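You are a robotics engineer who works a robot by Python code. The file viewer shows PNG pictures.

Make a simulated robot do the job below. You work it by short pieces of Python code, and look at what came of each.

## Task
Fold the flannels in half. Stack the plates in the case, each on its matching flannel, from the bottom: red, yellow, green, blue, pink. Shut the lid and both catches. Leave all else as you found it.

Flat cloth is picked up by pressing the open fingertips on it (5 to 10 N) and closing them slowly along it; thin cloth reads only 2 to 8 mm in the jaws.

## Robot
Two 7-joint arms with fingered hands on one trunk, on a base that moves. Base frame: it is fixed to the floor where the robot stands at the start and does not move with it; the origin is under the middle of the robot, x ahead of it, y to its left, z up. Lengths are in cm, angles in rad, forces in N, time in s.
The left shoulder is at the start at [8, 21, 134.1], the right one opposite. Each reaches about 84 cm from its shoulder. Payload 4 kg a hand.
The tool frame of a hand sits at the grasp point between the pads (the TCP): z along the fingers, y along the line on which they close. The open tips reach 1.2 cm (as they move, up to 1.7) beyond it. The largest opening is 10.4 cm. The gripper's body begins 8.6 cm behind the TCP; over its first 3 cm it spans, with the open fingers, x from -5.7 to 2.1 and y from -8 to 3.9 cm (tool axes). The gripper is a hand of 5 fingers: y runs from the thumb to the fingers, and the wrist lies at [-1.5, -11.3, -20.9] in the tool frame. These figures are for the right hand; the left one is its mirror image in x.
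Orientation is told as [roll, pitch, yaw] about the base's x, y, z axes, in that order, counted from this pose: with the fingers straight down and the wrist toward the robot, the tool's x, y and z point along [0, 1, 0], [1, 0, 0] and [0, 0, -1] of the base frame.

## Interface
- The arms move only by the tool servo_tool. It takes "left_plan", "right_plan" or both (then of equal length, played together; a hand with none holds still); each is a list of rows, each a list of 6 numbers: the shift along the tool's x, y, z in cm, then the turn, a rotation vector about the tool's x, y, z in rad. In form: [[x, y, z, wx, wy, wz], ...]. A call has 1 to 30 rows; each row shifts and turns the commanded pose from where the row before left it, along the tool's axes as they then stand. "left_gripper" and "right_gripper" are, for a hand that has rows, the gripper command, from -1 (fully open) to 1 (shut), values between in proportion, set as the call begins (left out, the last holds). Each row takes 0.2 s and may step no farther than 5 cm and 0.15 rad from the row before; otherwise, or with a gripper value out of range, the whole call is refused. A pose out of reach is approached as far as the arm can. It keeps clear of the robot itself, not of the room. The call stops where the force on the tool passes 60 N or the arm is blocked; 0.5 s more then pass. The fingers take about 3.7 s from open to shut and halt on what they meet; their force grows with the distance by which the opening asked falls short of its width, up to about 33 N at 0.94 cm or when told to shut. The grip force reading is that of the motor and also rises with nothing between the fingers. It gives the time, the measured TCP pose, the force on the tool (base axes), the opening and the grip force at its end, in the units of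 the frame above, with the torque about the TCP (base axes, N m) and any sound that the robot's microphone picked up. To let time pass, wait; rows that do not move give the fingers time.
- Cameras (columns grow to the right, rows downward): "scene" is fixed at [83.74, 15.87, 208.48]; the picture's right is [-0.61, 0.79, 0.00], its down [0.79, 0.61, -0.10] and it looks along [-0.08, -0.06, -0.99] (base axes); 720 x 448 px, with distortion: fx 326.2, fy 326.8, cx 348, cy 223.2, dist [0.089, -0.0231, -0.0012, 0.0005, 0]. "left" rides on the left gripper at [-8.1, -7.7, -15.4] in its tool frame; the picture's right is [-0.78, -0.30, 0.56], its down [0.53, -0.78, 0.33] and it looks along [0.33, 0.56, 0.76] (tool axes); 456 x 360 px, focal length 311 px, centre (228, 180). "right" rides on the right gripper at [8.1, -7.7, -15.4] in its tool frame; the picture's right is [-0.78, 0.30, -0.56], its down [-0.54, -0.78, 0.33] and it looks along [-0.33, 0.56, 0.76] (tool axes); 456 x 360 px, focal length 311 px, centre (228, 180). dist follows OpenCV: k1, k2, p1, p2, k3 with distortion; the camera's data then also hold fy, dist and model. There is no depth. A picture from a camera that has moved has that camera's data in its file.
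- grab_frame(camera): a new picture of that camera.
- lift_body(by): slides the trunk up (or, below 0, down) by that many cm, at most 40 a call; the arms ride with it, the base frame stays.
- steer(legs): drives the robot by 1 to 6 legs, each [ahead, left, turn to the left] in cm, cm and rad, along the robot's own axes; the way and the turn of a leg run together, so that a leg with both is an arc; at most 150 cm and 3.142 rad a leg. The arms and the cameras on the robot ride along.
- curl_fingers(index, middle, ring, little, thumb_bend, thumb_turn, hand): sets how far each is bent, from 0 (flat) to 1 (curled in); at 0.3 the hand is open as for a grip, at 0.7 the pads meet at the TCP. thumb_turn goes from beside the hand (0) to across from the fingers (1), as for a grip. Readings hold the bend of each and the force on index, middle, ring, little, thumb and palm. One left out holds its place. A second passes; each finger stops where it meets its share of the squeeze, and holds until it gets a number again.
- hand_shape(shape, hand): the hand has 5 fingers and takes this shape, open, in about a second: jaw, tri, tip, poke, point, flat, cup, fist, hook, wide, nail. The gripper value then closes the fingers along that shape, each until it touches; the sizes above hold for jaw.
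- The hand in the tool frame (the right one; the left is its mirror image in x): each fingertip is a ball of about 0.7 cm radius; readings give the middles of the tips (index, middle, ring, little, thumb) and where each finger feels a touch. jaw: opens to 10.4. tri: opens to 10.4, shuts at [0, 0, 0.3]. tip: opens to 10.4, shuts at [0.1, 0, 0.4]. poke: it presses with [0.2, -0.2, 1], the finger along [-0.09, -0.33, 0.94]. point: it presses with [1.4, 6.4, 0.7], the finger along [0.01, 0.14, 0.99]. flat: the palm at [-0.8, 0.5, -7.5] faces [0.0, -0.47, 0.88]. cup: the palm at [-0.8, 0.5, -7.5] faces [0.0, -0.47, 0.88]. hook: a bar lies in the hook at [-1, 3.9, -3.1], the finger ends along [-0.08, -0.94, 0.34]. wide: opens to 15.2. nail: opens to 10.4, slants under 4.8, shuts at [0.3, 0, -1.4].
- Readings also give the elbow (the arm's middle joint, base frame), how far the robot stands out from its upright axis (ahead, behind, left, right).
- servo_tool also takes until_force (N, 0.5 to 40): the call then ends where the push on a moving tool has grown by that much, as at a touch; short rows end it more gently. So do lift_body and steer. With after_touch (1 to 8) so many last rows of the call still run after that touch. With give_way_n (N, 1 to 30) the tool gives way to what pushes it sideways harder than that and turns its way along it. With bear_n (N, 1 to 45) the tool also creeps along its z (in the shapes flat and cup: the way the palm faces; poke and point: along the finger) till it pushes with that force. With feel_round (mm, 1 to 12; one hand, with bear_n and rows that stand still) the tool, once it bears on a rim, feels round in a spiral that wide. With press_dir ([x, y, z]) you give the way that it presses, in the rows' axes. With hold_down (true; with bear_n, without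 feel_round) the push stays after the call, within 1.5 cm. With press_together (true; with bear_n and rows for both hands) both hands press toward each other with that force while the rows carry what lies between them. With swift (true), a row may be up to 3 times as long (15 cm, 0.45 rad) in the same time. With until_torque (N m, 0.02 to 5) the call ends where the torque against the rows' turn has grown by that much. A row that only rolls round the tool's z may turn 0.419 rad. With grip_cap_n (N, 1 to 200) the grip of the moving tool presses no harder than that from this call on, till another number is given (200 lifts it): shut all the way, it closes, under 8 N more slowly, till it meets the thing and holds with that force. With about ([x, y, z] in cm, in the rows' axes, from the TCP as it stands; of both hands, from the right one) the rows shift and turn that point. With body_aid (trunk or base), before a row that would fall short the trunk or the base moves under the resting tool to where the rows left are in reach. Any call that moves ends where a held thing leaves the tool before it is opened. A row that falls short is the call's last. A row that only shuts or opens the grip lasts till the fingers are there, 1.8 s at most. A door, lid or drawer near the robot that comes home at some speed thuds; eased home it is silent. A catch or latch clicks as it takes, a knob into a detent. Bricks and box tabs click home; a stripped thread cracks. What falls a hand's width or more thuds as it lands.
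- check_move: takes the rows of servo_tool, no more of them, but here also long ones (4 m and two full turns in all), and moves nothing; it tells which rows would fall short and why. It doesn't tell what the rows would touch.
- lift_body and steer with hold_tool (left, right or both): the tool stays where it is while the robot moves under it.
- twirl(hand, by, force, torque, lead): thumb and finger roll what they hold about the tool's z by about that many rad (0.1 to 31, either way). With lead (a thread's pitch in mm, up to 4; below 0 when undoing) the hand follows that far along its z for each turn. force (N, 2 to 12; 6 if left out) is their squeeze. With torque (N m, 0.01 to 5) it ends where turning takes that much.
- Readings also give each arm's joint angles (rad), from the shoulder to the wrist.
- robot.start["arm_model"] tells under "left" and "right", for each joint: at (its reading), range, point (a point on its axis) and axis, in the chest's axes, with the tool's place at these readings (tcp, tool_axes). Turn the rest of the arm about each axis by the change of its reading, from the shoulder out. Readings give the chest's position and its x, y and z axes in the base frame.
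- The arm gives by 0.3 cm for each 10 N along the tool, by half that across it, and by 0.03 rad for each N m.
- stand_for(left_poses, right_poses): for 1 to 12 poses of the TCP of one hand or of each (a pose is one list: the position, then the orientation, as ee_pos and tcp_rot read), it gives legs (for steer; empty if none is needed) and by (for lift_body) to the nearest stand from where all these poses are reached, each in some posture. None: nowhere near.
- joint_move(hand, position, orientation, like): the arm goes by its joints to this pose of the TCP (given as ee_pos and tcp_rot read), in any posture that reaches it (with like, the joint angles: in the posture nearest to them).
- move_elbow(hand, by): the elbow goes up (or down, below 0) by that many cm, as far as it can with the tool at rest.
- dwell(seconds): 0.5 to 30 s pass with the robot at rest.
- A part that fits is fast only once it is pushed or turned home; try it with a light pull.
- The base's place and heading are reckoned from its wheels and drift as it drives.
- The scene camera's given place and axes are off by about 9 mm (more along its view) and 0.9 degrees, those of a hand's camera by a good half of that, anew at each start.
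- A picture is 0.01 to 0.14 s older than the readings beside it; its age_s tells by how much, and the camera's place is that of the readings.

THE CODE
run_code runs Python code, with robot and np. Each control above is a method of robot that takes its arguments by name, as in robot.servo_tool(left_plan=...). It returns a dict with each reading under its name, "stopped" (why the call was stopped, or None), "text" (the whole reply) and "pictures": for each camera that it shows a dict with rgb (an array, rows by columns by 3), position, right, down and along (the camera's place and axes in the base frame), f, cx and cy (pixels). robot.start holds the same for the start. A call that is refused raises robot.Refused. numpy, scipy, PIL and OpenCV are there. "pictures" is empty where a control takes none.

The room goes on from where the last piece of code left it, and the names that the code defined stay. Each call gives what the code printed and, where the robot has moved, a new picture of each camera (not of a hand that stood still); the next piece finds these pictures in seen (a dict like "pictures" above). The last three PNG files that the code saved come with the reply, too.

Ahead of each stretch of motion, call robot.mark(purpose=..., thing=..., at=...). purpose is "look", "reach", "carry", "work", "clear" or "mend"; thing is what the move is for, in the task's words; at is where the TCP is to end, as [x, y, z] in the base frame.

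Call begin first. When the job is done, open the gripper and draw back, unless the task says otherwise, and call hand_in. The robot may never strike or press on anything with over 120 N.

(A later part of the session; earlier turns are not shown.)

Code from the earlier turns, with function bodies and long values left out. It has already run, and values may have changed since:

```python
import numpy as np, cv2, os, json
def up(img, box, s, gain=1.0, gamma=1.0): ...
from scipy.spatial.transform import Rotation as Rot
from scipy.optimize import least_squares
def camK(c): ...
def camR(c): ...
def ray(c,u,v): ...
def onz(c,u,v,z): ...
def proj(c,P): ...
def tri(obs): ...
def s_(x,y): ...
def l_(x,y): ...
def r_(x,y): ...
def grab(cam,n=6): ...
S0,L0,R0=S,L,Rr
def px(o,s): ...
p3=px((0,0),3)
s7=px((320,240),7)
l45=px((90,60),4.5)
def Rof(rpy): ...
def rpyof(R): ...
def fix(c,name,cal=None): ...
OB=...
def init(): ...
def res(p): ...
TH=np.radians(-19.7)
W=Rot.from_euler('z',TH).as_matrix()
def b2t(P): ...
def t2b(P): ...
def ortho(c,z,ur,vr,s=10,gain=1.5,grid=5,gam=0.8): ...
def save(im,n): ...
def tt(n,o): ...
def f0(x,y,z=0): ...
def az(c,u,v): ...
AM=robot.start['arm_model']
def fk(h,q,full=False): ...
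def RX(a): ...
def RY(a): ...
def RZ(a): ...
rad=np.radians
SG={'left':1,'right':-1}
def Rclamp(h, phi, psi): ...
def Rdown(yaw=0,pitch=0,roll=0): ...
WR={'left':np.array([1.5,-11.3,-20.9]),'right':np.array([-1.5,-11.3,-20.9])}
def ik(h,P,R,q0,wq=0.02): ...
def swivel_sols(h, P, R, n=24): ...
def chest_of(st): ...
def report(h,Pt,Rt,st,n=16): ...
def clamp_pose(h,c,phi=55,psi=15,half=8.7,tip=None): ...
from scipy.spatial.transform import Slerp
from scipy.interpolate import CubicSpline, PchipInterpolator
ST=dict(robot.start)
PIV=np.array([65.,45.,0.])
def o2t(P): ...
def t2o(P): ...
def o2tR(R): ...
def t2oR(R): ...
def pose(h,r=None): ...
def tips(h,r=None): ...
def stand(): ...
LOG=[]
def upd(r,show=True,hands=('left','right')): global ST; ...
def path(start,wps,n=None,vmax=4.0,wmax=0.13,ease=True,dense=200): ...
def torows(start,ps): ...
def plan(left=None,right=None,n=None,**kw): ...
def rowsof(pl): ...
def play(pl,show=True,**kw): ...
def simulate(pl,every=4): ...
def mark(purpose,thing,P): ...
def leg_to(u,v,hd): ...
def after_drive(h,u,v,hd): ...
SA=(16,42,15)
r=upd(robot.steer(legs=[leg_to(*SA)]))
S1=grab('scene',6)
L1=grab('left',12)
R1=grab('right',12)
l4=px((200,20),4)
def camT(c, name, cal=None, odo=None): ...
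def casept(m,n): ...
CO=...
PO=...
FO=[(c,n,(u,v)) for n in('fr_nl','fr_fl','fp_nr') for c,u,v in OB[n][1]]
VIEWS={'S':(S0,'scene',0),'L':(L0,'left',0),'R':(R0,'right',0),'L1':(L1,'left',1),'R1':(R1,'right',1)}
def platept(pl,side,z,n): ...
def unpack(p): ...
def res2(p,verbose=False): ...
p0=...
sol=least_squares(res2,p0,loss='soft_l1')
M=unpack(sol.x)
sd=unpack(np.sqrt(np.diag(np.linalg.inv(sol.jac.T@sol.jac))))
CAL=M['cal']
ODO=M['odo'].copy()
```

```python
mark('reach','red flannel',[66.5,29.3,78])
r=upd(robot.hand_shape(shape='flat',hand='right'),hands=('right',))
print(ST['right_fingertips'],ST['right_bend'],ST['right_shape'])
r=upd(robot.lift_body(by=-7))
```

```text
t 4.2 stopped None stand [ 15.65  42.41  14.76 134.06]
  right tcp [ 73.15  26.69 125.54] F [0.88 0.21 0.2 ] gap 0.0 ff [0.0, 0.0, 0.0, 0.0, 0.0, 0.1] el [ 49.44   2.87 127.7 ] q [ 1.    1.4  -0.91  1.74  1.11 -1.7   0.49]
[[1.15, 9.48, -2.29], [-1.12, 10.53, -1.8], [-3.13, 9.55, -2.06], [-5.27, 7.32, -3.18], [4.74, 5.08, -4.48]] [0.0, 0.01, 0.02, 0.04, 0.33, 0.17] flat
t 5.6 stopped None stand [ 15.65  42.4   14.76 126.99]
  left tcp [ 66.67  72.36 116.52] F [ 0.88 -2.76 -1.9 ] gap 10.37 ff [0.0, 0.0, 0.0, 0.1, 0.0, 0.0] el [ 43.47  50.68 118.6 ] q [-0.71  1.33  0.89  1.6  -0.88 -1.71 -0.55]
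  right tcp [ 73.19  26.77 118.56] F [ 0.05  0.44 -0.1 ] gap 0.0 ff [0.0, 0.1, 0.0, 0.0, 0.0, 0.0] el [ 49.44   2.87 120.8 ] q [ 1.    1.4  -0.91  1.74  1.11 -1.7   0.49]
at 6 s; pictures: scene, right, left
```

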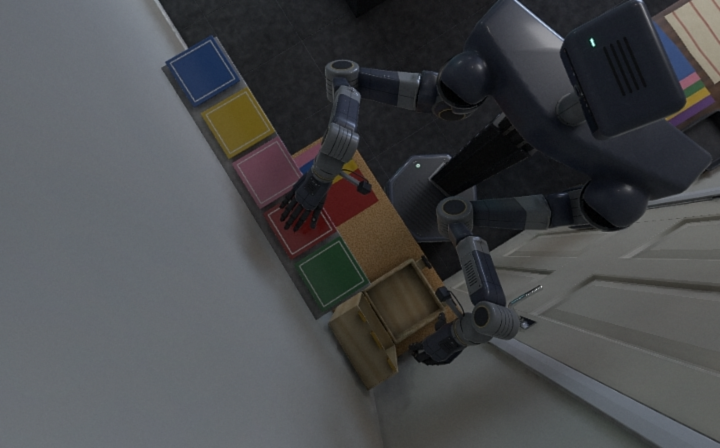

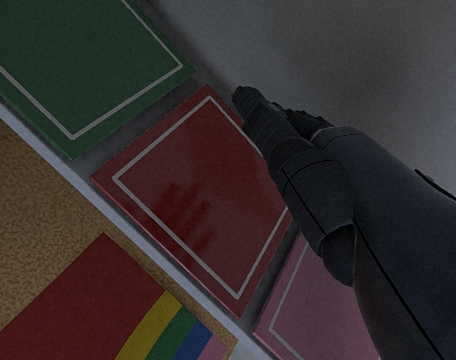

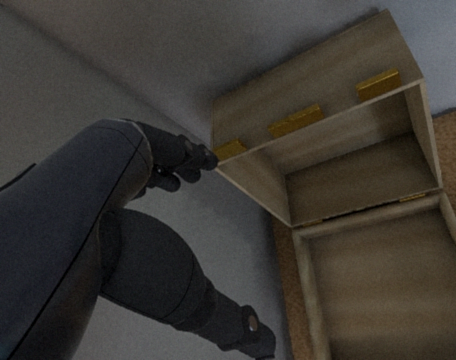

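```python
r=upd(robot.curl_fingers(index=0.08,middle=0.08,ring=0.09,little=0.1,hand='right'),hands=('right',))
print(ST['right_fingertips'],ST['right_bend'],ST['right_shape'])
ft=np.array(ST['right_fingertips'])
for phi in(46,48,50,52,54):
    for psi in (22,26):
        R=Rclamp('right',phi,psi); print(phi,psi,((ft-ft[1])@R.T)[[0,2,3,4]].ravel(),'wrist',R@(WR['right']-ft[1]))
```

```text
t 7.3 stopped None stand [ 15.65  42.4   14.76 126.99]
  right tcp [ 72.99  26.9  118.64] F [-0.69 -0.46 -0.9 ] gap 4.01 ff [0.1, 0.1, 0.0, 0.0, 0.0, 0.1] el [ 49.44   2.87 120.8 ] q [ 1.    1.41 -0.91  1.75  1.12 -1.7   0.5 ]
[[0.99, 8.7, -1.32], [-1.1, 9.54, -0.88], [-3.14, 8.83, -1.38], [-5.19, 6.97, -2.89], [4.21, 5.65, -4.71]] [0.07, 0.08, 0.09, 0.09, 0.73, 0.06] fingers
46 22 [ 1.6   0.27  1.63 -2.21  0.13  0.03 -5.01  0.34  1.48  2.88 -0.05  7.05] wrist [-11.2    0.08  26.64]
46 26 [ 1.48  0.27  1.73 -2.21  0.13 -0.12 -5.1   0.34  1.12  2.38 -0.05  7.23] wrist [-13.03   0.08  25.8 ]
48 22 [ 1.59  0.24  1.63 -2.21  0.1   0.04 -5.01  0.23  1.49  2.88 -0.24  7.05] wrist [-11.19  -0.93  26.63]
48 26 [ 1.48  0.24  1.74 -2.21  0.1  -0.12 -5.1   0.23  1.13  2.38 -0.24  7.23] wrist [-13.02  -0.93  25.78]
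50 22 [ 1.59  0.2   1.64 -2.22  0.07  0.04 -5.01  0.11  1.49  2.88 -0.43  7.03] wrist [-11.17  -1.94  26.58]
50 26 [ 1.47  0.2   1.75 -2.21  0.07 -0.12 -5.11  0.11  1.14  2.39 -0.43  7.22] wrist [-13.    -1.94  25.74]
52 22 [ 1.59  0.17  1.65 -2.22  0.04  0.04 -5.01 -0.    1.49  2.89 -0.62  7.02] wrist [-11.14  -2.95  26.5 ]
52 26 [ 1.47  0.17  1.75 -2.21  0.04 -0.11 -5.11 -0.    1.14  2.4  -0.62  7.2 ] wrist [-12.96  -2.95  25.66]
54 22 [ 1.59  0.14  1.65 -2.22  0.01  0.04 -5.01 -0.12  1.49  2.9  -0.81  6.99] wrist [-11.09  -3.95  26.39]
54 26 [ 1.47  0.14  1.76 -2.21  0.01 -0.11 -5.11 -0.12  1.14  2.41 -0.81  7.18] wrist [-12.91  -3.95  25.55]
at 7 s; pictures: scene, right
```

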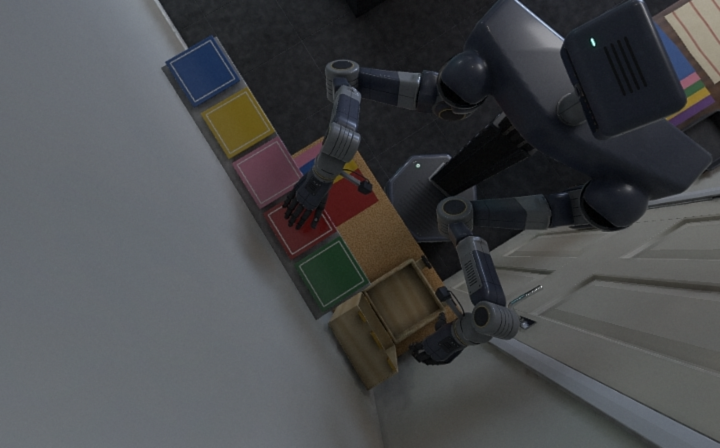

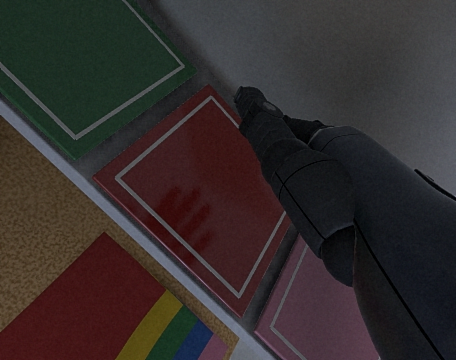

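```python
PHI,PSI=48,23
TIP={'right':(ft[1]+ft[2])/2}; TIP['left']=TIP['right']*[-1,1,1]
def cp(h,p,phi=None,psi=None,yaw=0):
    R=RZ(yaw)@Rclamp(h,PHI if phi is None else phi,PSI if psi is None else psi); return np.array(p,float)-R@TIP[h],R
def cpt(h): return tips(h)[1:3].mean(0)
def blend(Ra,Rb,t): return Ra@Rot.from_rotvec(t*Rot.from_matrix(Ra.T@Rb).as_rotvec()).as_matrix()
def viatip(h,p,R): return np.array(p,float)-R@TIP[h],R
Rg=cp('right',[0,0,0])[1]; Rn=pose('right')[1]
wr=[viatip('right',[68,28.5,116],blend(Rn,Rg,0.35)),viatip('right',[64.5,29,100],blend(Rn,Rg,0.75)),cp('right',[66.5,29.3,79.5])]
wl=[([62,67,108],Rdown(6)),([62,60,93],Rdown(0))]
pl=plan(left=wl,right=wr); print(len(pl['left'])); simulate(pl,3)
print(robot.check_move(**rowsof(pl))['text'])
for i,(P,R) in enumerate(pl['right']):
    print(i,P+R@TIP['right'],'cam',P+R@[8.1,-7.7,-15.4])
print('architrave',[b2t(onz(camT(L0,'left',odo=np.zeros(3)),*p3(x,y),0)) for x,y in[(843,892),(843,924),(835,930)]])
```

```text
18
left 0 tcp [ 66.33  72.08 116.03] el [ 43.13  50.45 118.11] wr [ 55.03  70.62 136.97] q [-0.72  1.31  0.9   1.61 -0.87 -1.7  -0.54] err 0.000
left 3 tcp [ 63.77  69.85 112.76] el [ 40.66  48.6  115.12] wr [ 52.38  69.14 133.69] q [-0.82  1.2   0.95  1.76 -0.81 -1.71 -0.61] err 0.000
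left 6 tcp [ 62.04  67.36 108.65] el [ 37.39  47.18 111.81] wr [ 50.6   67.53 129.57] q [-0.93  1.07  1.03  1.86 -0.71 -1.68 -0.64] err 0.000
left 9 tcp [ 62.    64.95 104.11] el [ 33.9   46.49 108.86] wr [ 50.57  65.58 125.03] q [-1.04  0.95  1.12  1.86 -0.61 -1.58 -0.6 ] err 0.000
left 12 tcp [62.   62.72 99.48] el [ 30.38  46.5  106.31] wr [ 50.6   63.73 120.4 ] q [-1.15  0.83  1.21  1.84 -0.52 -1.47 -0.54] err 0.000
left 15 tcp [62.   60.69 94.75] el [ 27.18  47.13 104.22] wr [ 50.64  62.06 115.67] q [-1.25  0.73  1.29  1.78 -0.44 -1.34 -0.49] err 0.000
left 17 tcp [62. 60. 93.] el [ 26.15  47.48 103.58] wr [ 50.65  61.49 113.92] q [-1.29  0.69  1.32  1.76 -0.41 -1.29 -0.47] err 0.000
right 0 tcp [ 71.74  27.38 118.63] el [ 49.39   2.89 120.58] wr [ 61.29  22.92 139.59] q [ 1.01  1.4  -0.91  1.78  1.12 -1.72  0.56] err 0.001
right 3 tcp [ 62.67  30.99 118.05] el [ 49.61   3.56 119.28] wr [ 52.72  25.95 139.11] q [ 0.99  1.36 -0.84  2.08  1.18 -1.95  1.15] err 0.000
right 6 tcp [ 59.77  33.76 116.32] el [ 50.18   4.47 118.53] wr [ 50.16  27.93 137.34] q [ 0.95  1.33 -0.89  2.19  1.2  -2.01  1.66] err 0.001
right 9 tcp [ 60.16  35.84 110.07] el [ 47.76   5.58 112.47] wr [ 50.62  29.18 130.88] q [ 0.96  1.1  -1.09  2.24  0.97 -1.94  1.98] err 0.000
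right 12 tcp [ 61.29  36.39 100.83] el [ 39.76   6.75 104.85] wr [ 51.55  29.   121.3 ] q [ 1.17  0.75 -1.41  2.19  0.62 -1.73  2.12] err 0.000
right 15 tcp [64.71 36.33 89.89] el [ 33.08   9.72 100.84] wr [ 54.68  28.5  110.05] q [ 1.41  0.5  -1.67  1.92  0.41 -1.39  2.13] err 0.000
right 17 tcp [66.08 36.29 85.92] el [ 32.15  10.9  100.1 ] wr [ 55.94  28.34 105.97] q [ 1.44  0.45 -1.7   1.79  0.39 -1.27  2.14] err 0.000
every row is in reach
left fingertips at the last pose, as now bent (base frame): [[83.6, 32.0, 92.8], [84.3, 33.6, 92.7], [85.0, 35.1, 93.1], [85.2, 36.6, 95.0], [72.9, 36.6, 92.9]]
right fingertips at the last pose, as now bent (base frame): [[74.6, 3.2, 81.2], [73.1, 3.5, 79.5], [71.1, 4.4, 79.5], [68.4, 5.5, 80.9], [75.6, 2.4, 86.6]]
0 [ 81.18  27.36 119.64] cam [ 62.61  33.21 134.28]
1 [ 78.5   27.65 119.34] cam [ 60.72  34.19 134.66]
2 [ 74.91  28.   118.77] cam [ 58.36  35.36 135.04]
3 [ 71.77  28.27 118.02] cam [ 56.55  36.26 135.27]
4 [ 69.39  28.44 117.13] cam [ 55.59  36.86 135.35]
5 [ 68.07  28.5  116.13] cam [ 55.77  37.15 135.29]
6 [ 67.54  28.53 114.74] cam [ 56.76  37.19 134.79]
7 [ 66.98  28.65 112.59] cam [ 57.75  37.11 133.48]
8 [ 66.4   28.82 109.85] cam [ 58.7   36.86 131.51]
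9 [ 65.78  28.96 106.73] cam [ 59.6   36.39 129.08]
10 [ 65.15  29.04 103.4 ] cam [ 60.42  35.67 126.35]
11 [ 64.51  29.   100.04] cam [ 61.16  34.63 123.5 ]
12 [64.33 28.94 95.8 ] cam [ 62.16  33.52 119.62]
13 [64.62 28.96 91.7 ] cam [ 63.37  32.56 115.75]
14 [65.13 29.03 87.71] cam [ 64.65  31.69 111.91]
15 [65.76 29.15 83.78] cam [ 65.92  30.86 108.07]
16 [66.26 29.25 80.86] cam [ 66.85  30.27 105.18]
17 [66.5 29.3 79.5] cam [ 67.27  29.99 103.83]
architrave [array([50.89, 87.09,  0.  ]), array([46.43, 87.52,  0.  ]), array([45.64, 88.9 ,  0.  ])]
at 7 s; pictures: scene
```

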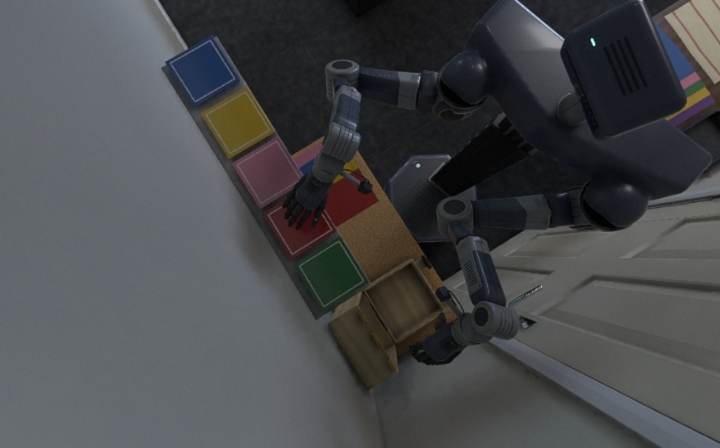

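```python
mark('reach','red flannel',wr[-1][0])
r=play(pl,left_gripper=0.25)
print(cpt('right'),ST['left_fingertips'],ST['left_bend'])
```

```text
t 12.0 stopped None stand [ 15.65  42.4   14.76 127.06]
  | left joints allow a turn about the tool's z of: [1.396, -3.142]
  | right joints allow a turn about the tool's z of: [1.396, -1.222]
  left tcp [61.85 60.02 93.12] F [ 0.2  -2.05  0.6 ] gap 3.91 ff [0.1, 0.0, 0.0, 0.1, 0.0, 0.0] el [ 25.87  47.79 103.3 ] q [-1.29  0.68  1.32  1.77 -0.4  -1.3  -0.46]
  right tcp [66.18 36.1  85.95] F [ 1.55  1.3  -0.1 ] gap 4.01 ff [0.1, 0.0, 0.0, 0.1, 0.1, 0.0] el [ 38.17   3.93 106.6 ] q [ 1.31  0.8  -1.88  1.79  0.55 -1.11  2.48]
[66.58 29.09 79.56] [[-0.54, 2.69, 0.37], [1.1, 2.59, 0.37], [2.74, 2.81, 0.0], [4.22, 2.86, -1.19], [0.08, -2.74, 0.34]] [0.55, 0.55, 0.55, 0.55, 0.55, 1.0]
at 12 s; pictures: scene, right, left
```

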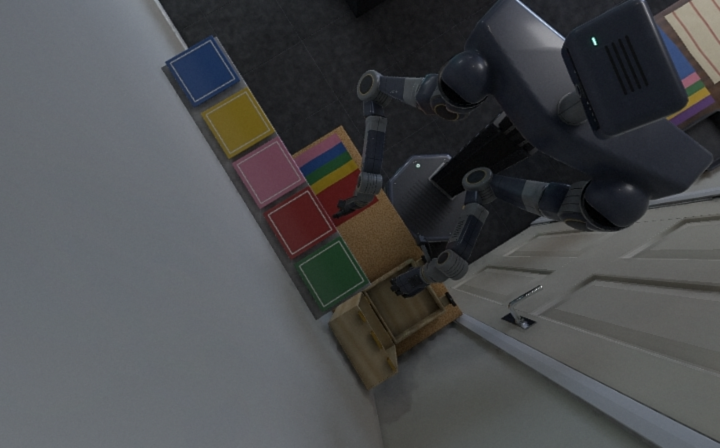

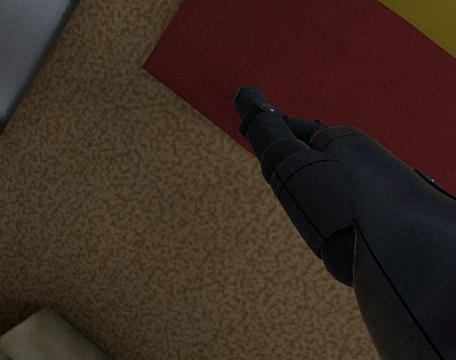

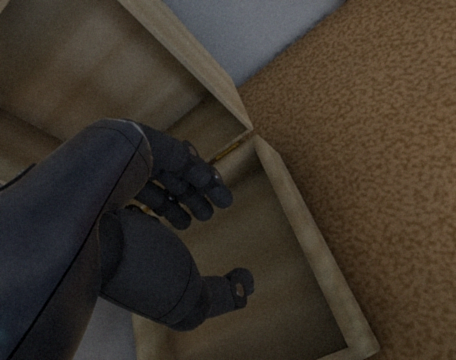

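```python
def G(name,n=4): return camT(grab(name,n),name)
def dots(im,pts,ur,vr,s,col=(0,255,0),r=0.7):
    for P in pts: cv2.circle(im,(int(round((vr[1]-P[1])*s)),int(round((ur[1]-P[0])*s))),int(r*s),col,1)
    return im
R2=grab('right',8);L2=grab('left',8)
ur,vr=(48,92),(10,62)
save(dots(ortho(camT(R2,'right'),75.6,ur,vr,18,2.2),tips('right')[:4],ur,vr,18),'a.png')
save(up(L2['rgb'],(0,0,456,360),3,2.4,0.75),'b.png')
```

```text
at 12 s; pictures: a.png, b.png
```

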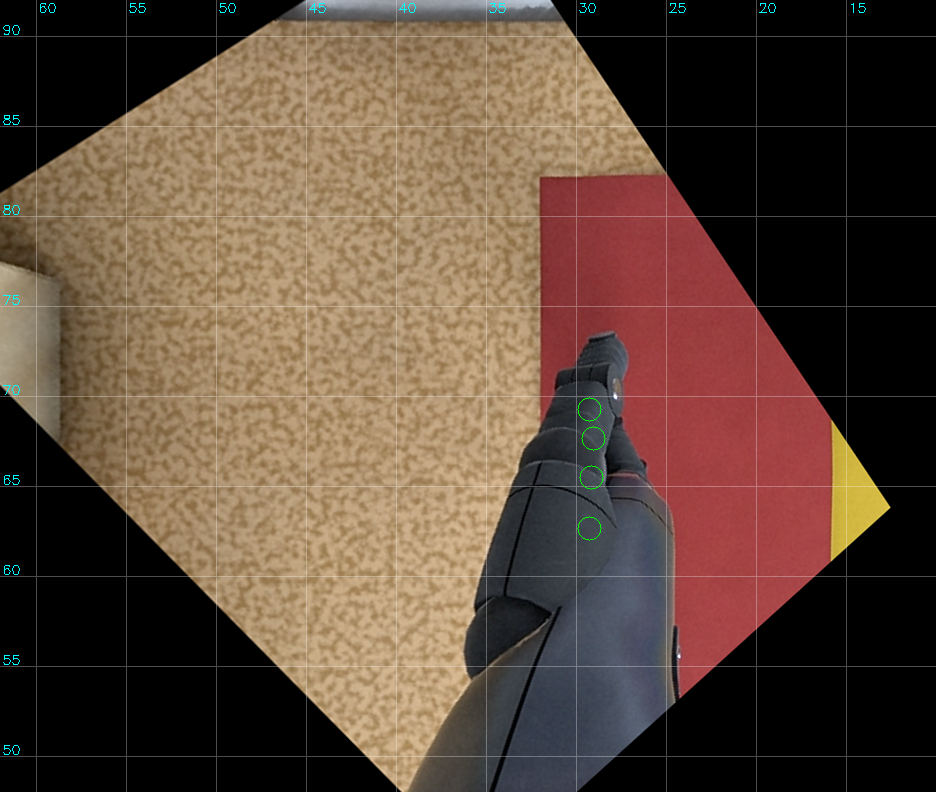

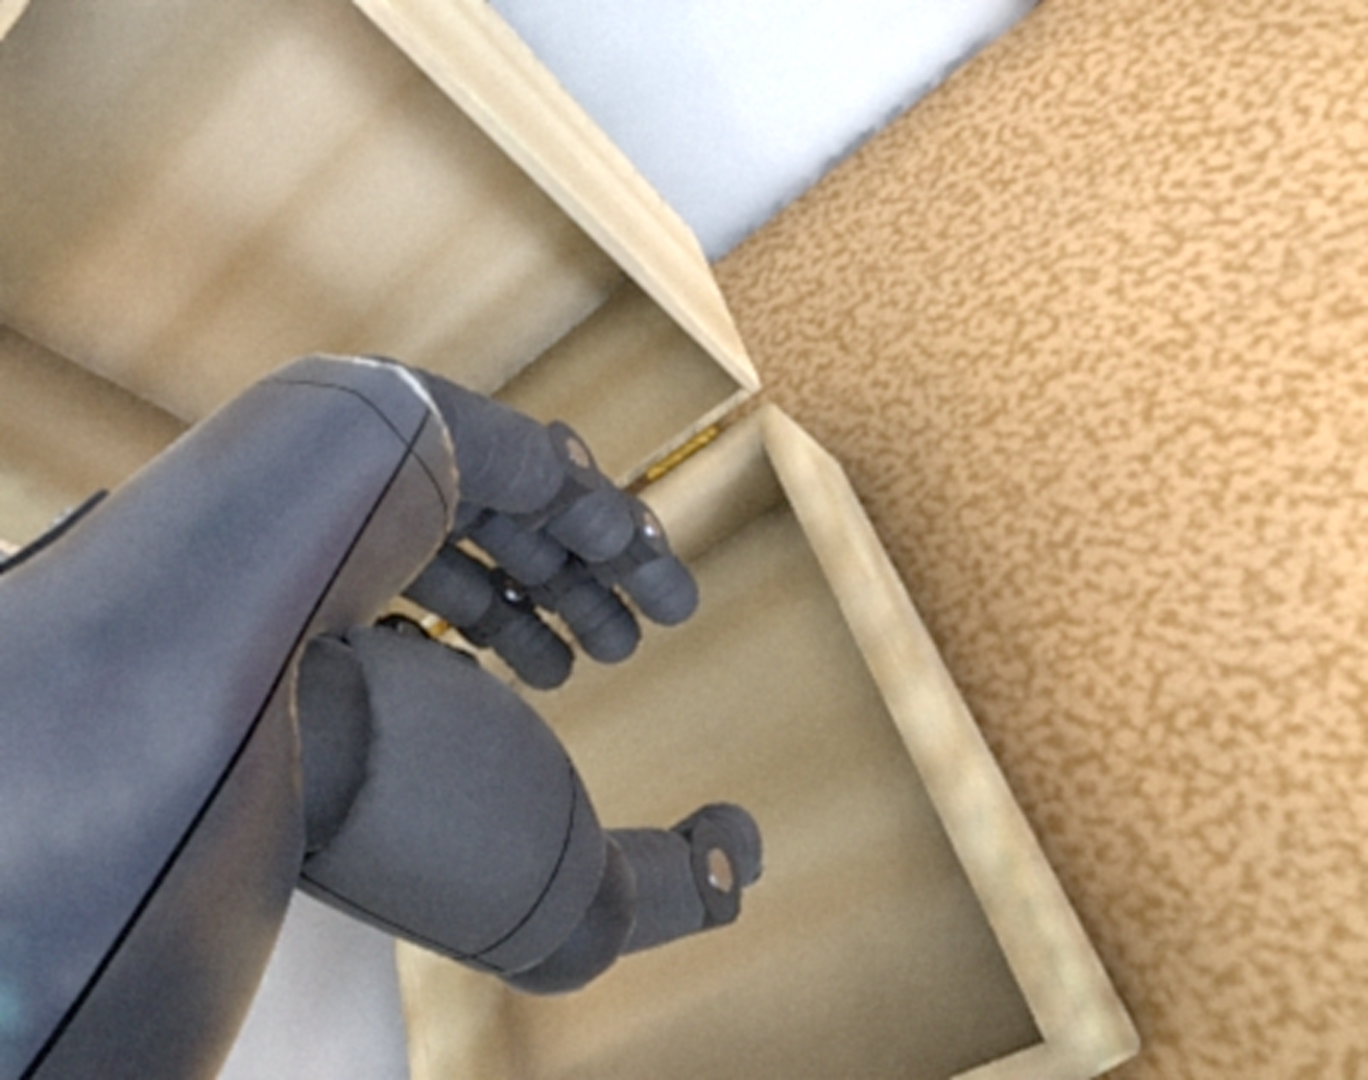

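```python
def line(h,target,step):
    s=pose(h); n=max(1,int(np.ceil(np.linalg.norm(np.array(target[0])-s[0])/step)))
    return path(s,[target],n=n,ease=False)
mark('reach','red flannel',cp('right',[66.6,29.8,76.3])[0])
ps=path(pose('right'),[cp('right',[66.6,29.8,77.6])],n=4,ease=False)+path(cp('right',[66.6,29.8,77.6]),[cp('right',[66.6,29.8,74.8])],n=12,ease=False)
r=play({'right':ps},until_force=5)
print(cpt('right'),tips('right'),ST['right_fingertips']); print(r['text'])
```

```text
t 14.6 stopped stopped in row 10 (right hand): the force on the tool changed by as much as was asked; the commanded pose now lies on the row's line, as far along as the tool got stand [ 15.65  42.4   14.76 127.06]
  | right joints allow a turn about the tool's z of: [1.571, -1.222]
  | stopped in row 10 (right hand): the force on the tool changed by as much as was asked; the commanded pose now lies on the row's line, as far along as the tool got
  right tcp [66.16 36.82 83.21] F [0.93 0.97 1.1 ] gap 4.01 ff [0.1, 1.1, 0.0, 0.0, 0.0, 0.1] el [ 37.63   5.11 105.3 ] q [ 1.31  0.74 -1.92  1.72  0.47 -1.05  2.48]
[66.57 29.78 76.88] [[69.27 29.98 78.52]
 [67.63 29.7  76.93]
 [65.5  29.85 76.83]
 [62.67 29.99 78.21]
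 [70.42 29.54 83.97]] [[0.99, 8.7, -1.32], [-1.14, 9.49, -0.98], [-3.14, 8.83, -1.38], [-5.19, 6.97, -2.89], [4.21, 5.65, -4.71]]
time: 14.6
left_ee_pos: [78.4, 34.58, 93.12]
left_tcp_rot: [0.0, 0.0, -0.354]
left_wrist_force: [-0.8, -2.4, 0.0]
left_ft_torque: [0.38, -0.25, 0.22]
left_finger_gap: 3.91
left_finger_force: 0.1
left_shape: jaw
left_bend: [0.55, 0.55, 0.55, 0.55, 0.55, 1.0]
left_finger forces: [0.0, 0.0, 0.0, 0.0, 0.0, 0.0]
left_fingertips: [[-0.54, 2.69, 0.37], [1.1, 2.59, 0.37], [2.74, 2.81, 0.0], [4.22, 2.86, -1.19], [0.08, -2.74, 0.34]]
left_joint angles: [-1.293, 0.675, 1.319, 1.773, -0.403, -1.304, -0.463]
left_elbow: [40.4, 35.6, 103.3]
right_ee_pos: [74.37, 11.33, 83.21]
right_tcp_rot: [0.571, 0.745, -1.515]
right_wrist_force: [1.2, 0.6, 1.1]
right_ft_torque: [-0.07, 0.15, 0.11]
right_finger_gap: 4.01
right_finger_force: 1.2
right_shape: fingers
right_bend: [0.08, 0.08, 0.08, 0.09, 0.73, 0.06]
right_finger forces: [0.1, 1.1, 0.0, 0.0, 0.0, 0.1]
right_fingertips: [[0.99, 8.7, -1.32], [-1.14, 9.49, -0.98], [-3.14, 8.83, -1.38], [-5.19, 6.97, -2.89], [4.21, 5.65, -4.71]]
right_touch: [-, [-1.64, 10.35, -0.69], -, -, -]
right_joint angles: [1.309, 0.737, -1.92, 1.721, 0.473, -1.054, 2.484]
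right_elbow: [36.6, -8.5, 105.3]
right joints allow a turn about the tool's z of: [1.571, -1.222]
trunk travel left (down, up): [-64.6, 19.4]
robot x, y, heading: [28.94, 34.1, -0.097]
stands out: [56.0, 27.0, 30.0, 49.0]
chest position: [29.19, 33.68, 127.06]
chest axes: [[0.9955, -0.0944, -0.0017], [0.0944, 0.9955, 0.001], [0.0016, -0.0011, 1.0]]
stopped in row 10 (right hand): the force on the tool changed by as much as was asked; the commanded pose now lies on the row's line, as far along as the tool got
at 15 s; pictures: scene, right
```

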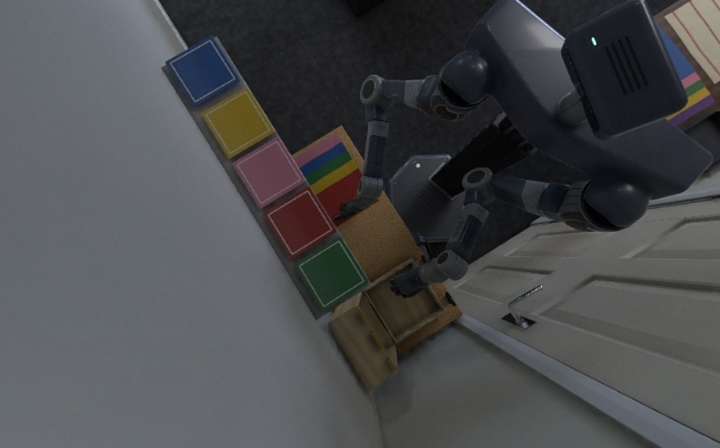

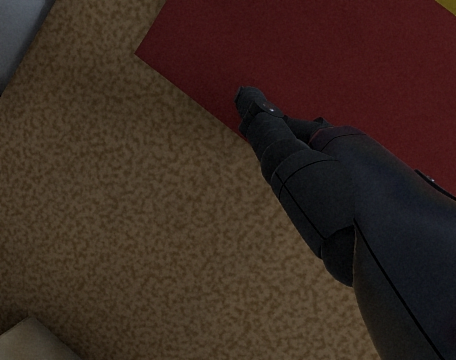

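```python
P,R=pose('right'); print(P+R@np.array([-1.64,10.35,-0.69]))
a=(P+[0,0,-0.2],R); b=(P+[0,15.2,-0.2],R)
mark('carry','red flannel',b[0])
r=play({'right':[a,a]+path(a,[b],vmax=1.5)})
print(cpt('right'),ST.get('right_touch'))
S_=G('scene'); ur,vr=(45,92),(-8,62)
save(np.hstack([ortho(S_,75.8,ur,vr,10,2.2),ortho(G('right'),75.8,ur,vr,10,2.2)]),'a.png')
```

```text
[67.5  29.34 75.97]
t 18.1 stopped None stand [ 15.65  42.4   14.76 127.12]
  | right joints allow a turn about the tool's z of: [1.396, -1.571]
  right tcp [66.18 51.88 83.16] F [ 1.29 -0.92  3.2 ] gap 4.01 ff [0.0, 4.3, 0.1, 0.0, 0.0, 0.0] el [ 42.93  16.99 101.4 ] q [ 0.59  0.55 -1.45  1.5   0.25 -1.23  2.68]
[66.47 45.17 76.9 ] [None, [-1.97, 9.71, -0.16], None, None, None]
at 18 s; pictures: scene, right, a.png
```

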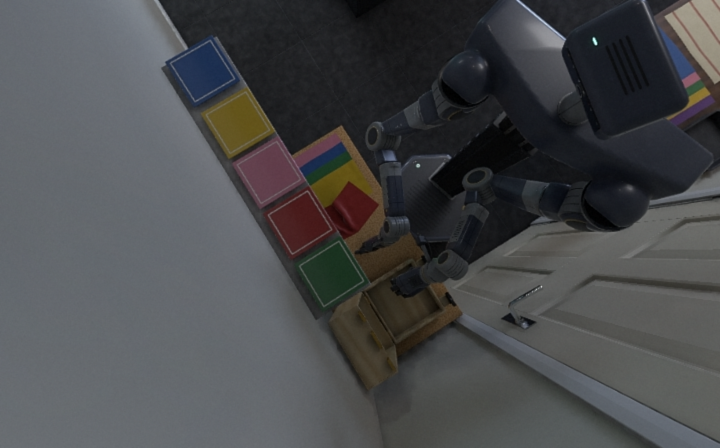

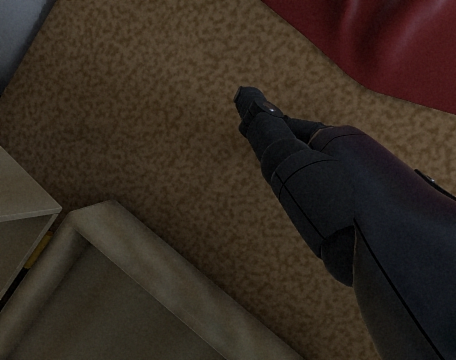

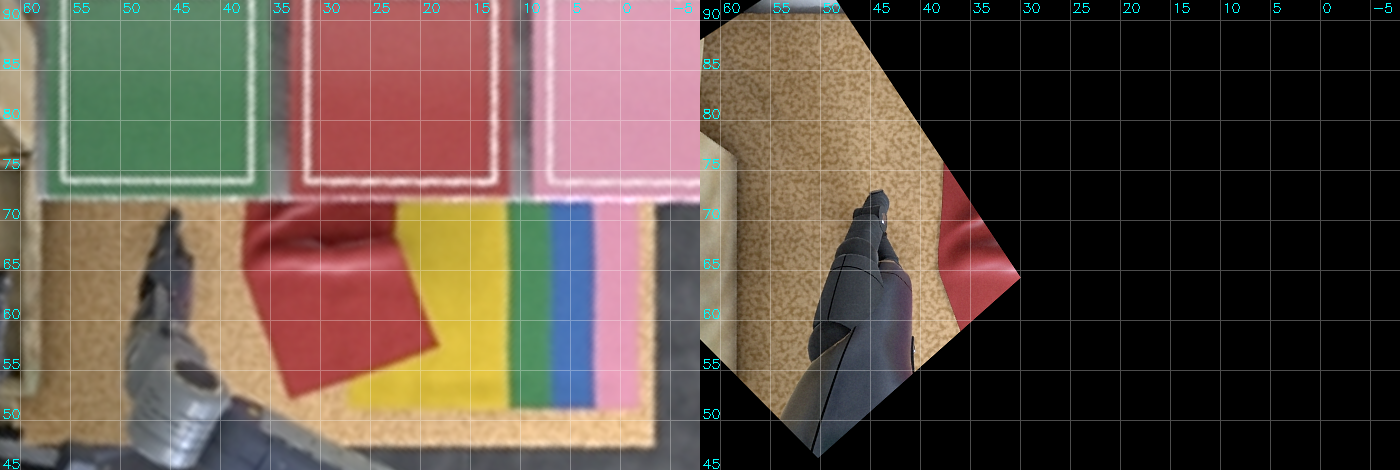

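```python
wr=[cp('right',[65,41,84]),cp('right',[62,22,92]),cp('right',[62,10,95])]
wl=[([62,57,92.5],Rdown(0)),([63,42,89],Rdown(0)),([64,31.5,86],Rdown(0))]
pl=plan(left=wl,right=wr); simulate(pl,4); print(robot.check_move(**rowsof(pl))['text'])
for (Pl,Rl),(Pr,Rr_) in zip(pl['left'],pl['right']): print(Pl,Pr+Rr_@TIP['right'],'cam dist %.1f'%np.linalg.norm(Pl+Rl@[-8.1,-7.7,-15.4]-(Pr+Rr_@[0,-5,-12])))
```

```text
left 0 tcp [61.88 59.14 92.94] el [ 25.52  47.53 103.52] wr [ 50.54  60.62 113.86] q [-1.31  0.68  1.32  1.75 -0.42 -1.28 -0.43] err 0.001
left 4 tcp [62.46 49.5  90.83] el [ 22.51  45.59 104.23] wr [ 51.11  50.99 111.75] q [-1.5   0.72  1.3   1.6  -0.61 -1.13 -0.15] err 0.000
left 8 tcp [63.23 39.3  88.28] el [ 22.11  43.54 106.01] wr [ 51.88  40.79 109.2 ] q [-1.55  0.81  1.23  1.31 -0.85 -0.99  0.16] err 0.000
left 12 tcp [64.  31.5 86. ] el [ 24.06  42.25 107.9 ] wr [ 52.65  32.99 106.91] q [-1.49  0.9   1.15  0.98 -1.08 -0.9   0.47] err 0.001
right 0 tcp [65.94 51.45 84.37] el [ 42.79  16.64 101.58] wr [ 55.58  43.7  104.4 ] q [ 0.62  0.56 -1.45  1.54  0.27 -1.26  2.66] err 0.000
right 4 tcp [63.2  42.3  93.96] el [ 38.54  11.   101.84] wr [ 53.06  34.35 114.01] q [ 1.06  0.57 -1.54  1.98  0.4  -1.54  2.47] err 0.000
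right 8 tcp [61.58 28.23 98.65] el [ 30.26   4.73 104.08] wr [ 51.44  20.28 118.7 ] q [ 1.65  0.69 -1.55  2.17  0.75 -1.59  2.1 ] err 0.000
right 12 tcp [ 61.58  16.99 101.42] el [ 26.12   1.88 106.9 ] wr [ 51.44   9.03 121.47] q [ 1.86  0.84 -1.35  2.05  1.06 -1.61  1.77] err 0.000
every row is in reach
left fingertips at the last pose, as now bent (base frame): [[72.8, 5.6, 85.6], [73.3, 7.2, 85.6], [74.0, 8.6, 86.0], [74.7, 10.1, 87.2], [68.0, 8.1, 85.7]]
right fingertips at the last pose, as now bent (base frame): [[63.7, -13.2, 96.0], [61.9, -12.2, 94.4], [60.2, -11.9, 94.5], [57.5, -10.9, 95.7], [64.6, -14.1, 101.4]]
[61.88 59.14 92.94] [66.42 44.4  78.03] cam dist 15.7
[61.99 57.2  92.54] [65.87 43.34 80.54] cam dist 12.8
[62.14 54.63 91.99] [65.13 41.41 83.58] cam dist 9.4
[62.3  52.06 91.42] [64.36 38.56 85.85] cam dist 7.2
[62.46 49.5  90.83] [63.62 35.32 87.54] cam dist 6.2
[62.63 46.94 90.23] [62.97 31.9  88.9 ] cam dist 6.3
[62.82 44.39 89.61] [62.45 28.38 90.07] cam dist 7.3
[63.01 41.84 88.96] [62.1  24.82 91.15] cam dist 8.7
[63.23 39.3  88.28] [62.   21.25 92.23] cam dist 10.4
[63.46 36.78 87.57] [62.   17.65 93.25] cam dist 12.3
[63.71 34.26 86.84] [62.   14.02 94.15] cam dist 14.1
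[63.91 32.38 86.27] [62.   11.28 94.75] cam dist 15.5
[64.  31.5 86. ] [62. 10. 95.] cam dist 16.2
at 18 s; pictures: scene
```

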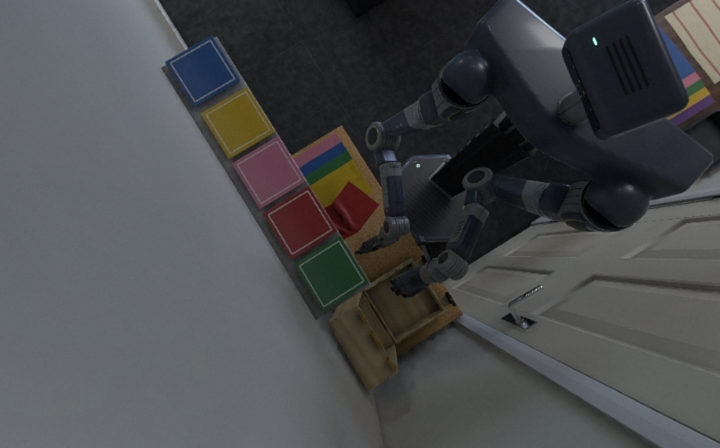

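```python
def stagger(first,second,delay):
    (h1,p1),(h2,p2)=first,second
    p2=[pose(h2)]*delay+p2; n=max(len(p1),len(p2))
    return {h1:p1+[p1[-1]]*(n-len(p1)),h2:p2+[p2[-1]]*(n-len(p2))}
# capsule model of a hand, wrist and forearm for hand-to-hand clearance
def balls(h,P,R,ftips=None):
    m=np.array([SG[h]*-1,1,1.])
    b=[([8.1,-8.3,-16.2],2.3),([5,-7.5,-16],1.2),([-1.5,-11.3,-20.9],5.2),([-1.5,-8,-16.5],4),([-1.5,-4.5,-12],3.8),([-1.5,-1,-9],3.8),([-1.5,1.5,-6.5],3.2)]
    o=[(P+R@(np.array(c)*m),r) for c,r in b]
    for t in (ST[h+'_fingertips'] if ftips is None else ftips): o.append((P+R@np.array(t),1.0))
    return o
def clear(pl):
    n=len(list(pl.values())[0]); out=[]
    for i in range(n):
        A=balls('left',*(pl['left'][i] if 'left' in pl else pose('left'))); B=balls('right',*(pl['right'][i] if 'right' in pl else pose('right')))
        out.append(min(np.linalg.norm(a-b)-ra-rb for a,ra in A for b,rb in B))
    return np.round(out,1)
wr=[cp('right',[65.5,40,81.5]),cp('right',[62,22,90]),cp('right',[62,7,96])]
pl=stagger(('right',path(pose('right'),wr)),('left',path(pose('left'),wl)),5)
print(clear(pl))
mark('reach','red flannel',wl[-1][0])
r=play(pl)
S_=G('scene'); Rc=G('right'); Lc=G('left'); ur,vr=(45,92),(5,55)
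save(np.hstack([ortho(Lc,76,ur,vr,13,2.2),ortho(Rc,76,ur,vr,13,2.2)]),'a.png')
```

```text
[ 2.9  3.9  6.5  9.7 13.3 15.5 16.  15.7 15.8 16.1 16.3 15.7 13.8 11.4 10.3]
t 21.6 stopped None stand [ 15.65  42.4   14.76 127.08]
  | left joints allow a turn about the tool's z of: [1.92, -0.873]
  | right joints allow a turn about the tool's z of: [2.094, -4.014]
  right tcp [ 61.65  13.81 101.85] F [ 2.88  1.46 -0.3 ] gap 4.01 ff [0.1, 0.1, 0.0, 0.0, 0.1, 0.0] el [ 26.43   3.1  105.5 ] q [ 1.86  0.79 -1.22  1.99  1.07 -1.7   1.65]
  left tcp [63.98 31.42 86.01] F [ 0.08 -1.99  1.7 ] gap 3.91 ff [0.0, 0.1, 0.0, 0.0, 0.0, 0.0] el [ 23.9   42.47 107.4 ] q [-1.49  0.89  1.13  1.   -1.05 -0.92  0.47]
at 22 s; pictures: scene, right, left, a.png
```

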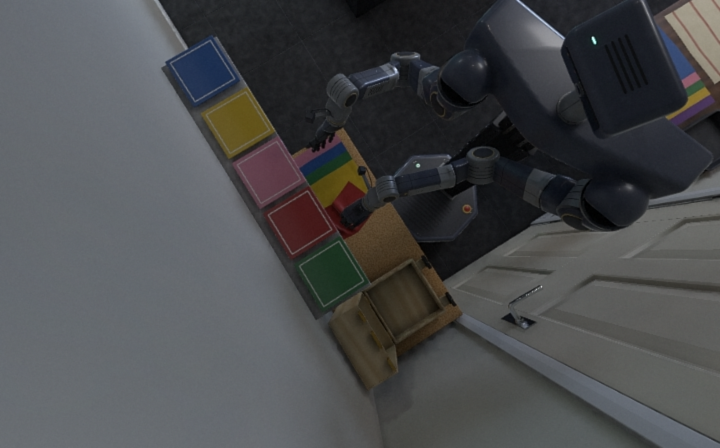

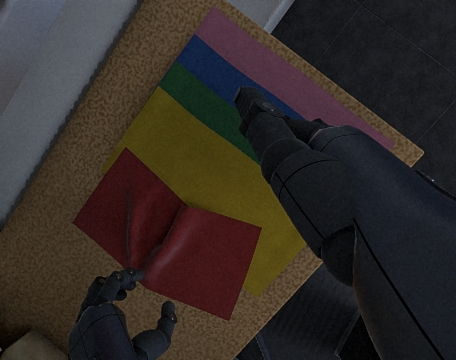

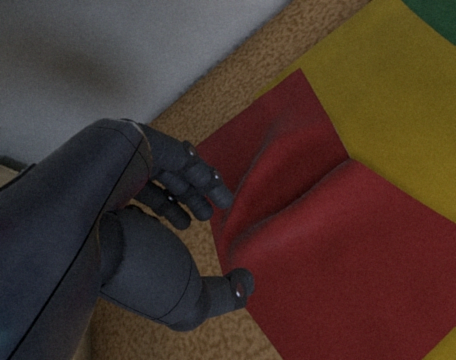

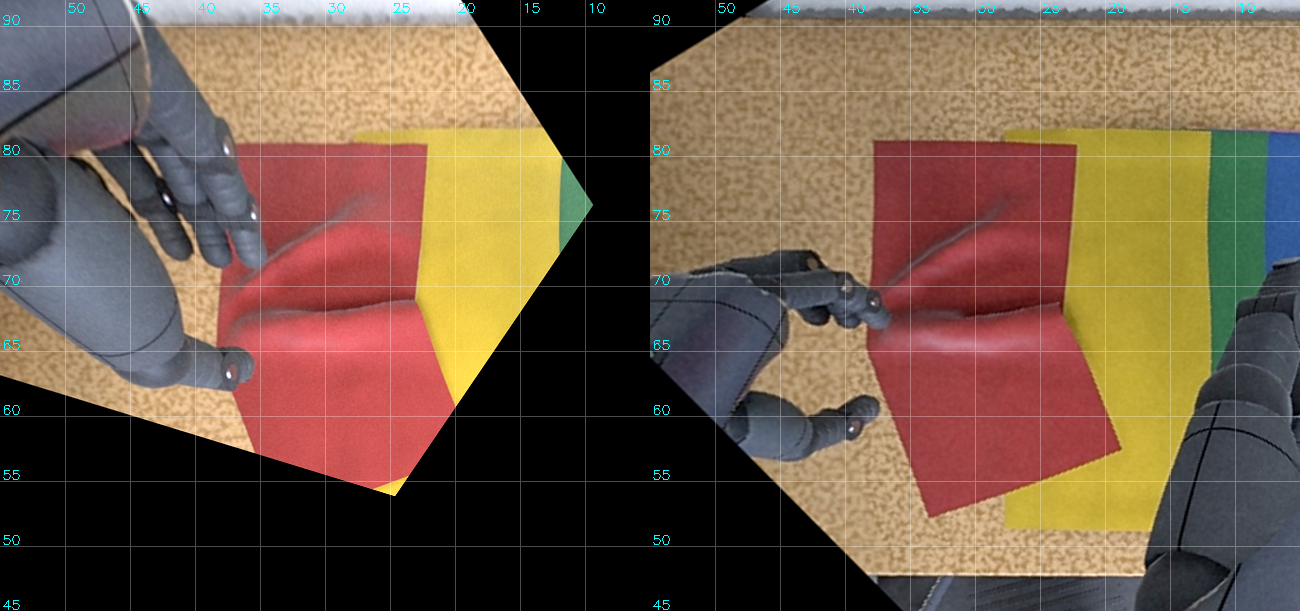

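```python
P,e=tri([(Lc,352,159),(Rc,187,204)]); print('apex',b2t(P),e)
for a,b in [((301,68),(125,148))]:
    P,e=tri([(Lc,*a),(Rc,*b)]); print('corner',b2t(P),e)
tg=np.array([67.8,30.2,76.9]); Rd=Rdown(4)
mark('reach','red flannel',tg)
a=(tg+[0,0,1.6],Rd)
ps=path(pose('left'),[([67.3,30.4,82],Rdown(3)),a],vmax=2.2)
r=play({'left':ps})
r=play({'left':line('left',(tg-[0,0,1.0],Rd),0.3)},until_force=5)
print(tips('left'),ST.get('left_touch'))
save(up(G('right')['rgb'],(40,120,300,360),4,2.2,0.75),'a.png')
```

```text
apex [68.14 22.93 76.91] [array([2.1, 0.5]), array([-1.1,  0.2])]
corner [80.58 22.2  76.26] [array([-1.4, -0.1]), array([ 0.9, -0.3])]
t 23.4 stopped None stand [ 15.65  42.4   14.76 127.08]
  | left joints allow a turn about the tool's z of: [1.396, -0.175]
  left tcp [67.8  30.22 78.48] F [ 0.68 -2.2   0.8 ] gap 3.91 ff [0.1, 0.0, 0.0, 0.0, 0.0, 0.1] el [ 30.94  44.76 108.4 ] q [-1.19  0.94  0.96  0.44 -1.31 -0.74  0.93]
t 25.2 stopped stopped in row 7 (left hand): the force on the tool changed by as much as was asked; the commanded pose now lies on the row's line, as far along as the tool got stand [ 15.65  42.4   14.76 127.08]
  | left joints allow a turn about the tool's z of: [0.175, -0.175]
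  | stopped in row 7 (left hand): the force on the tool changed by as much as was asked; the commanded pose now lies on the row's line, as far along as the tool got
  left tcp [67.87 30.23 77.24] F [ 0.27 -2.24  1.2 ] gap 3.97 ff [0.0, 0.1, 0.0, 0.1, 0.0, 0.1] el [ 31.78  45.39 108.4 ] q [-1.15  0.94  0.92  0.36 -1.35 -0.72  1.  ]
[[70.5  29.78 76.86]
 [70.38 31.5  76.88]
 [70.49 33.15 77.25]
 [70.44 34.62 78.44]
 [65.1  30.13 76.98]] None
at 25 s; pictures: scene, left, a.png
```

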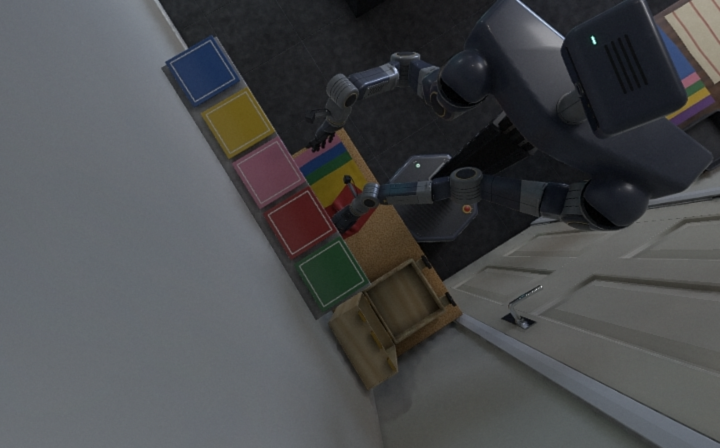

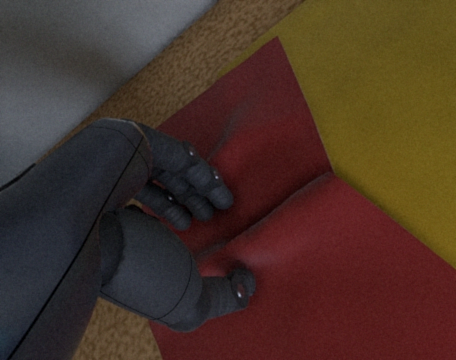

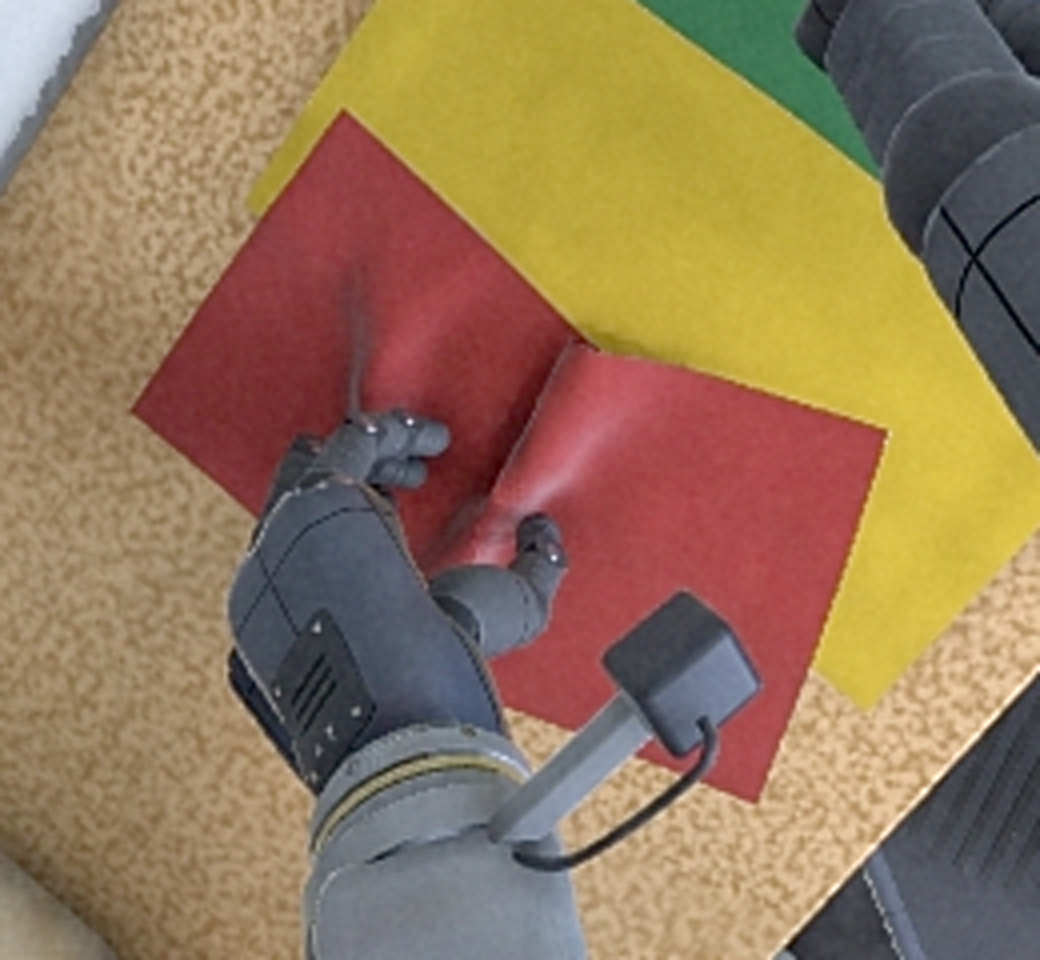

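```python
Z6=[0.,0,0,0,0,0]
r=upd(robot.servo_tool(left_plan=[Z6]*3,bear_n=5),hands=('left',))
r=upd(robot.servo_tool(left_plan=[Z6]*10,left_gripper=1.0,bear_n=5),hands=('left',))
print(tips('left'),ST['left_finger_force'])
save(up(G('right')['rgb'],(40,120,300,360),4,2.2,0.75),'a.png')
```

```text
t 25.9 stopped None stand [ 15.65  42.4   14.76 127.09]
  | left joints allow a turn about the tool's z of: [0.175, -0.175]
  left tcp [67.88 30.22 77.21] F [ 0.1  -1.77  4.6 ] gap 4.01 ff [0.0, 0.1, 0.1, 0.0, 0.0, 0.0] el [ 31.78  45.39 108.4 ] q [-1.14  0.94  0.92  0.35 -1.35 -0.72  1.  ]
t 30.3 stopped None stand [ 15.65  42.41  14.76 127.08]
  | left joints allow a turn about the tool's z of: [0.175, -0.175]
  left tcp [67.88 30.32 77.14] F [ 0.94 -0.83  4.7 ] gap 0.13 ff [0.0, 0.0, 0.0, 0.0, 0.0, 0.0] el [ 31.64  45.44 108.2 ] q [-1.15  0.93  0.92  0.36 -1.35 -0.72  1.  ]
[[69.54 29.52 76.82]
 [66.68 31.19 77.4 ]
 [67.83 33.16 77.06]
 [67.93 34.65 78.35]
 [68.26 29.66 77.26]] 33.5
at 30 s; pictures: scene, left, a.png
```

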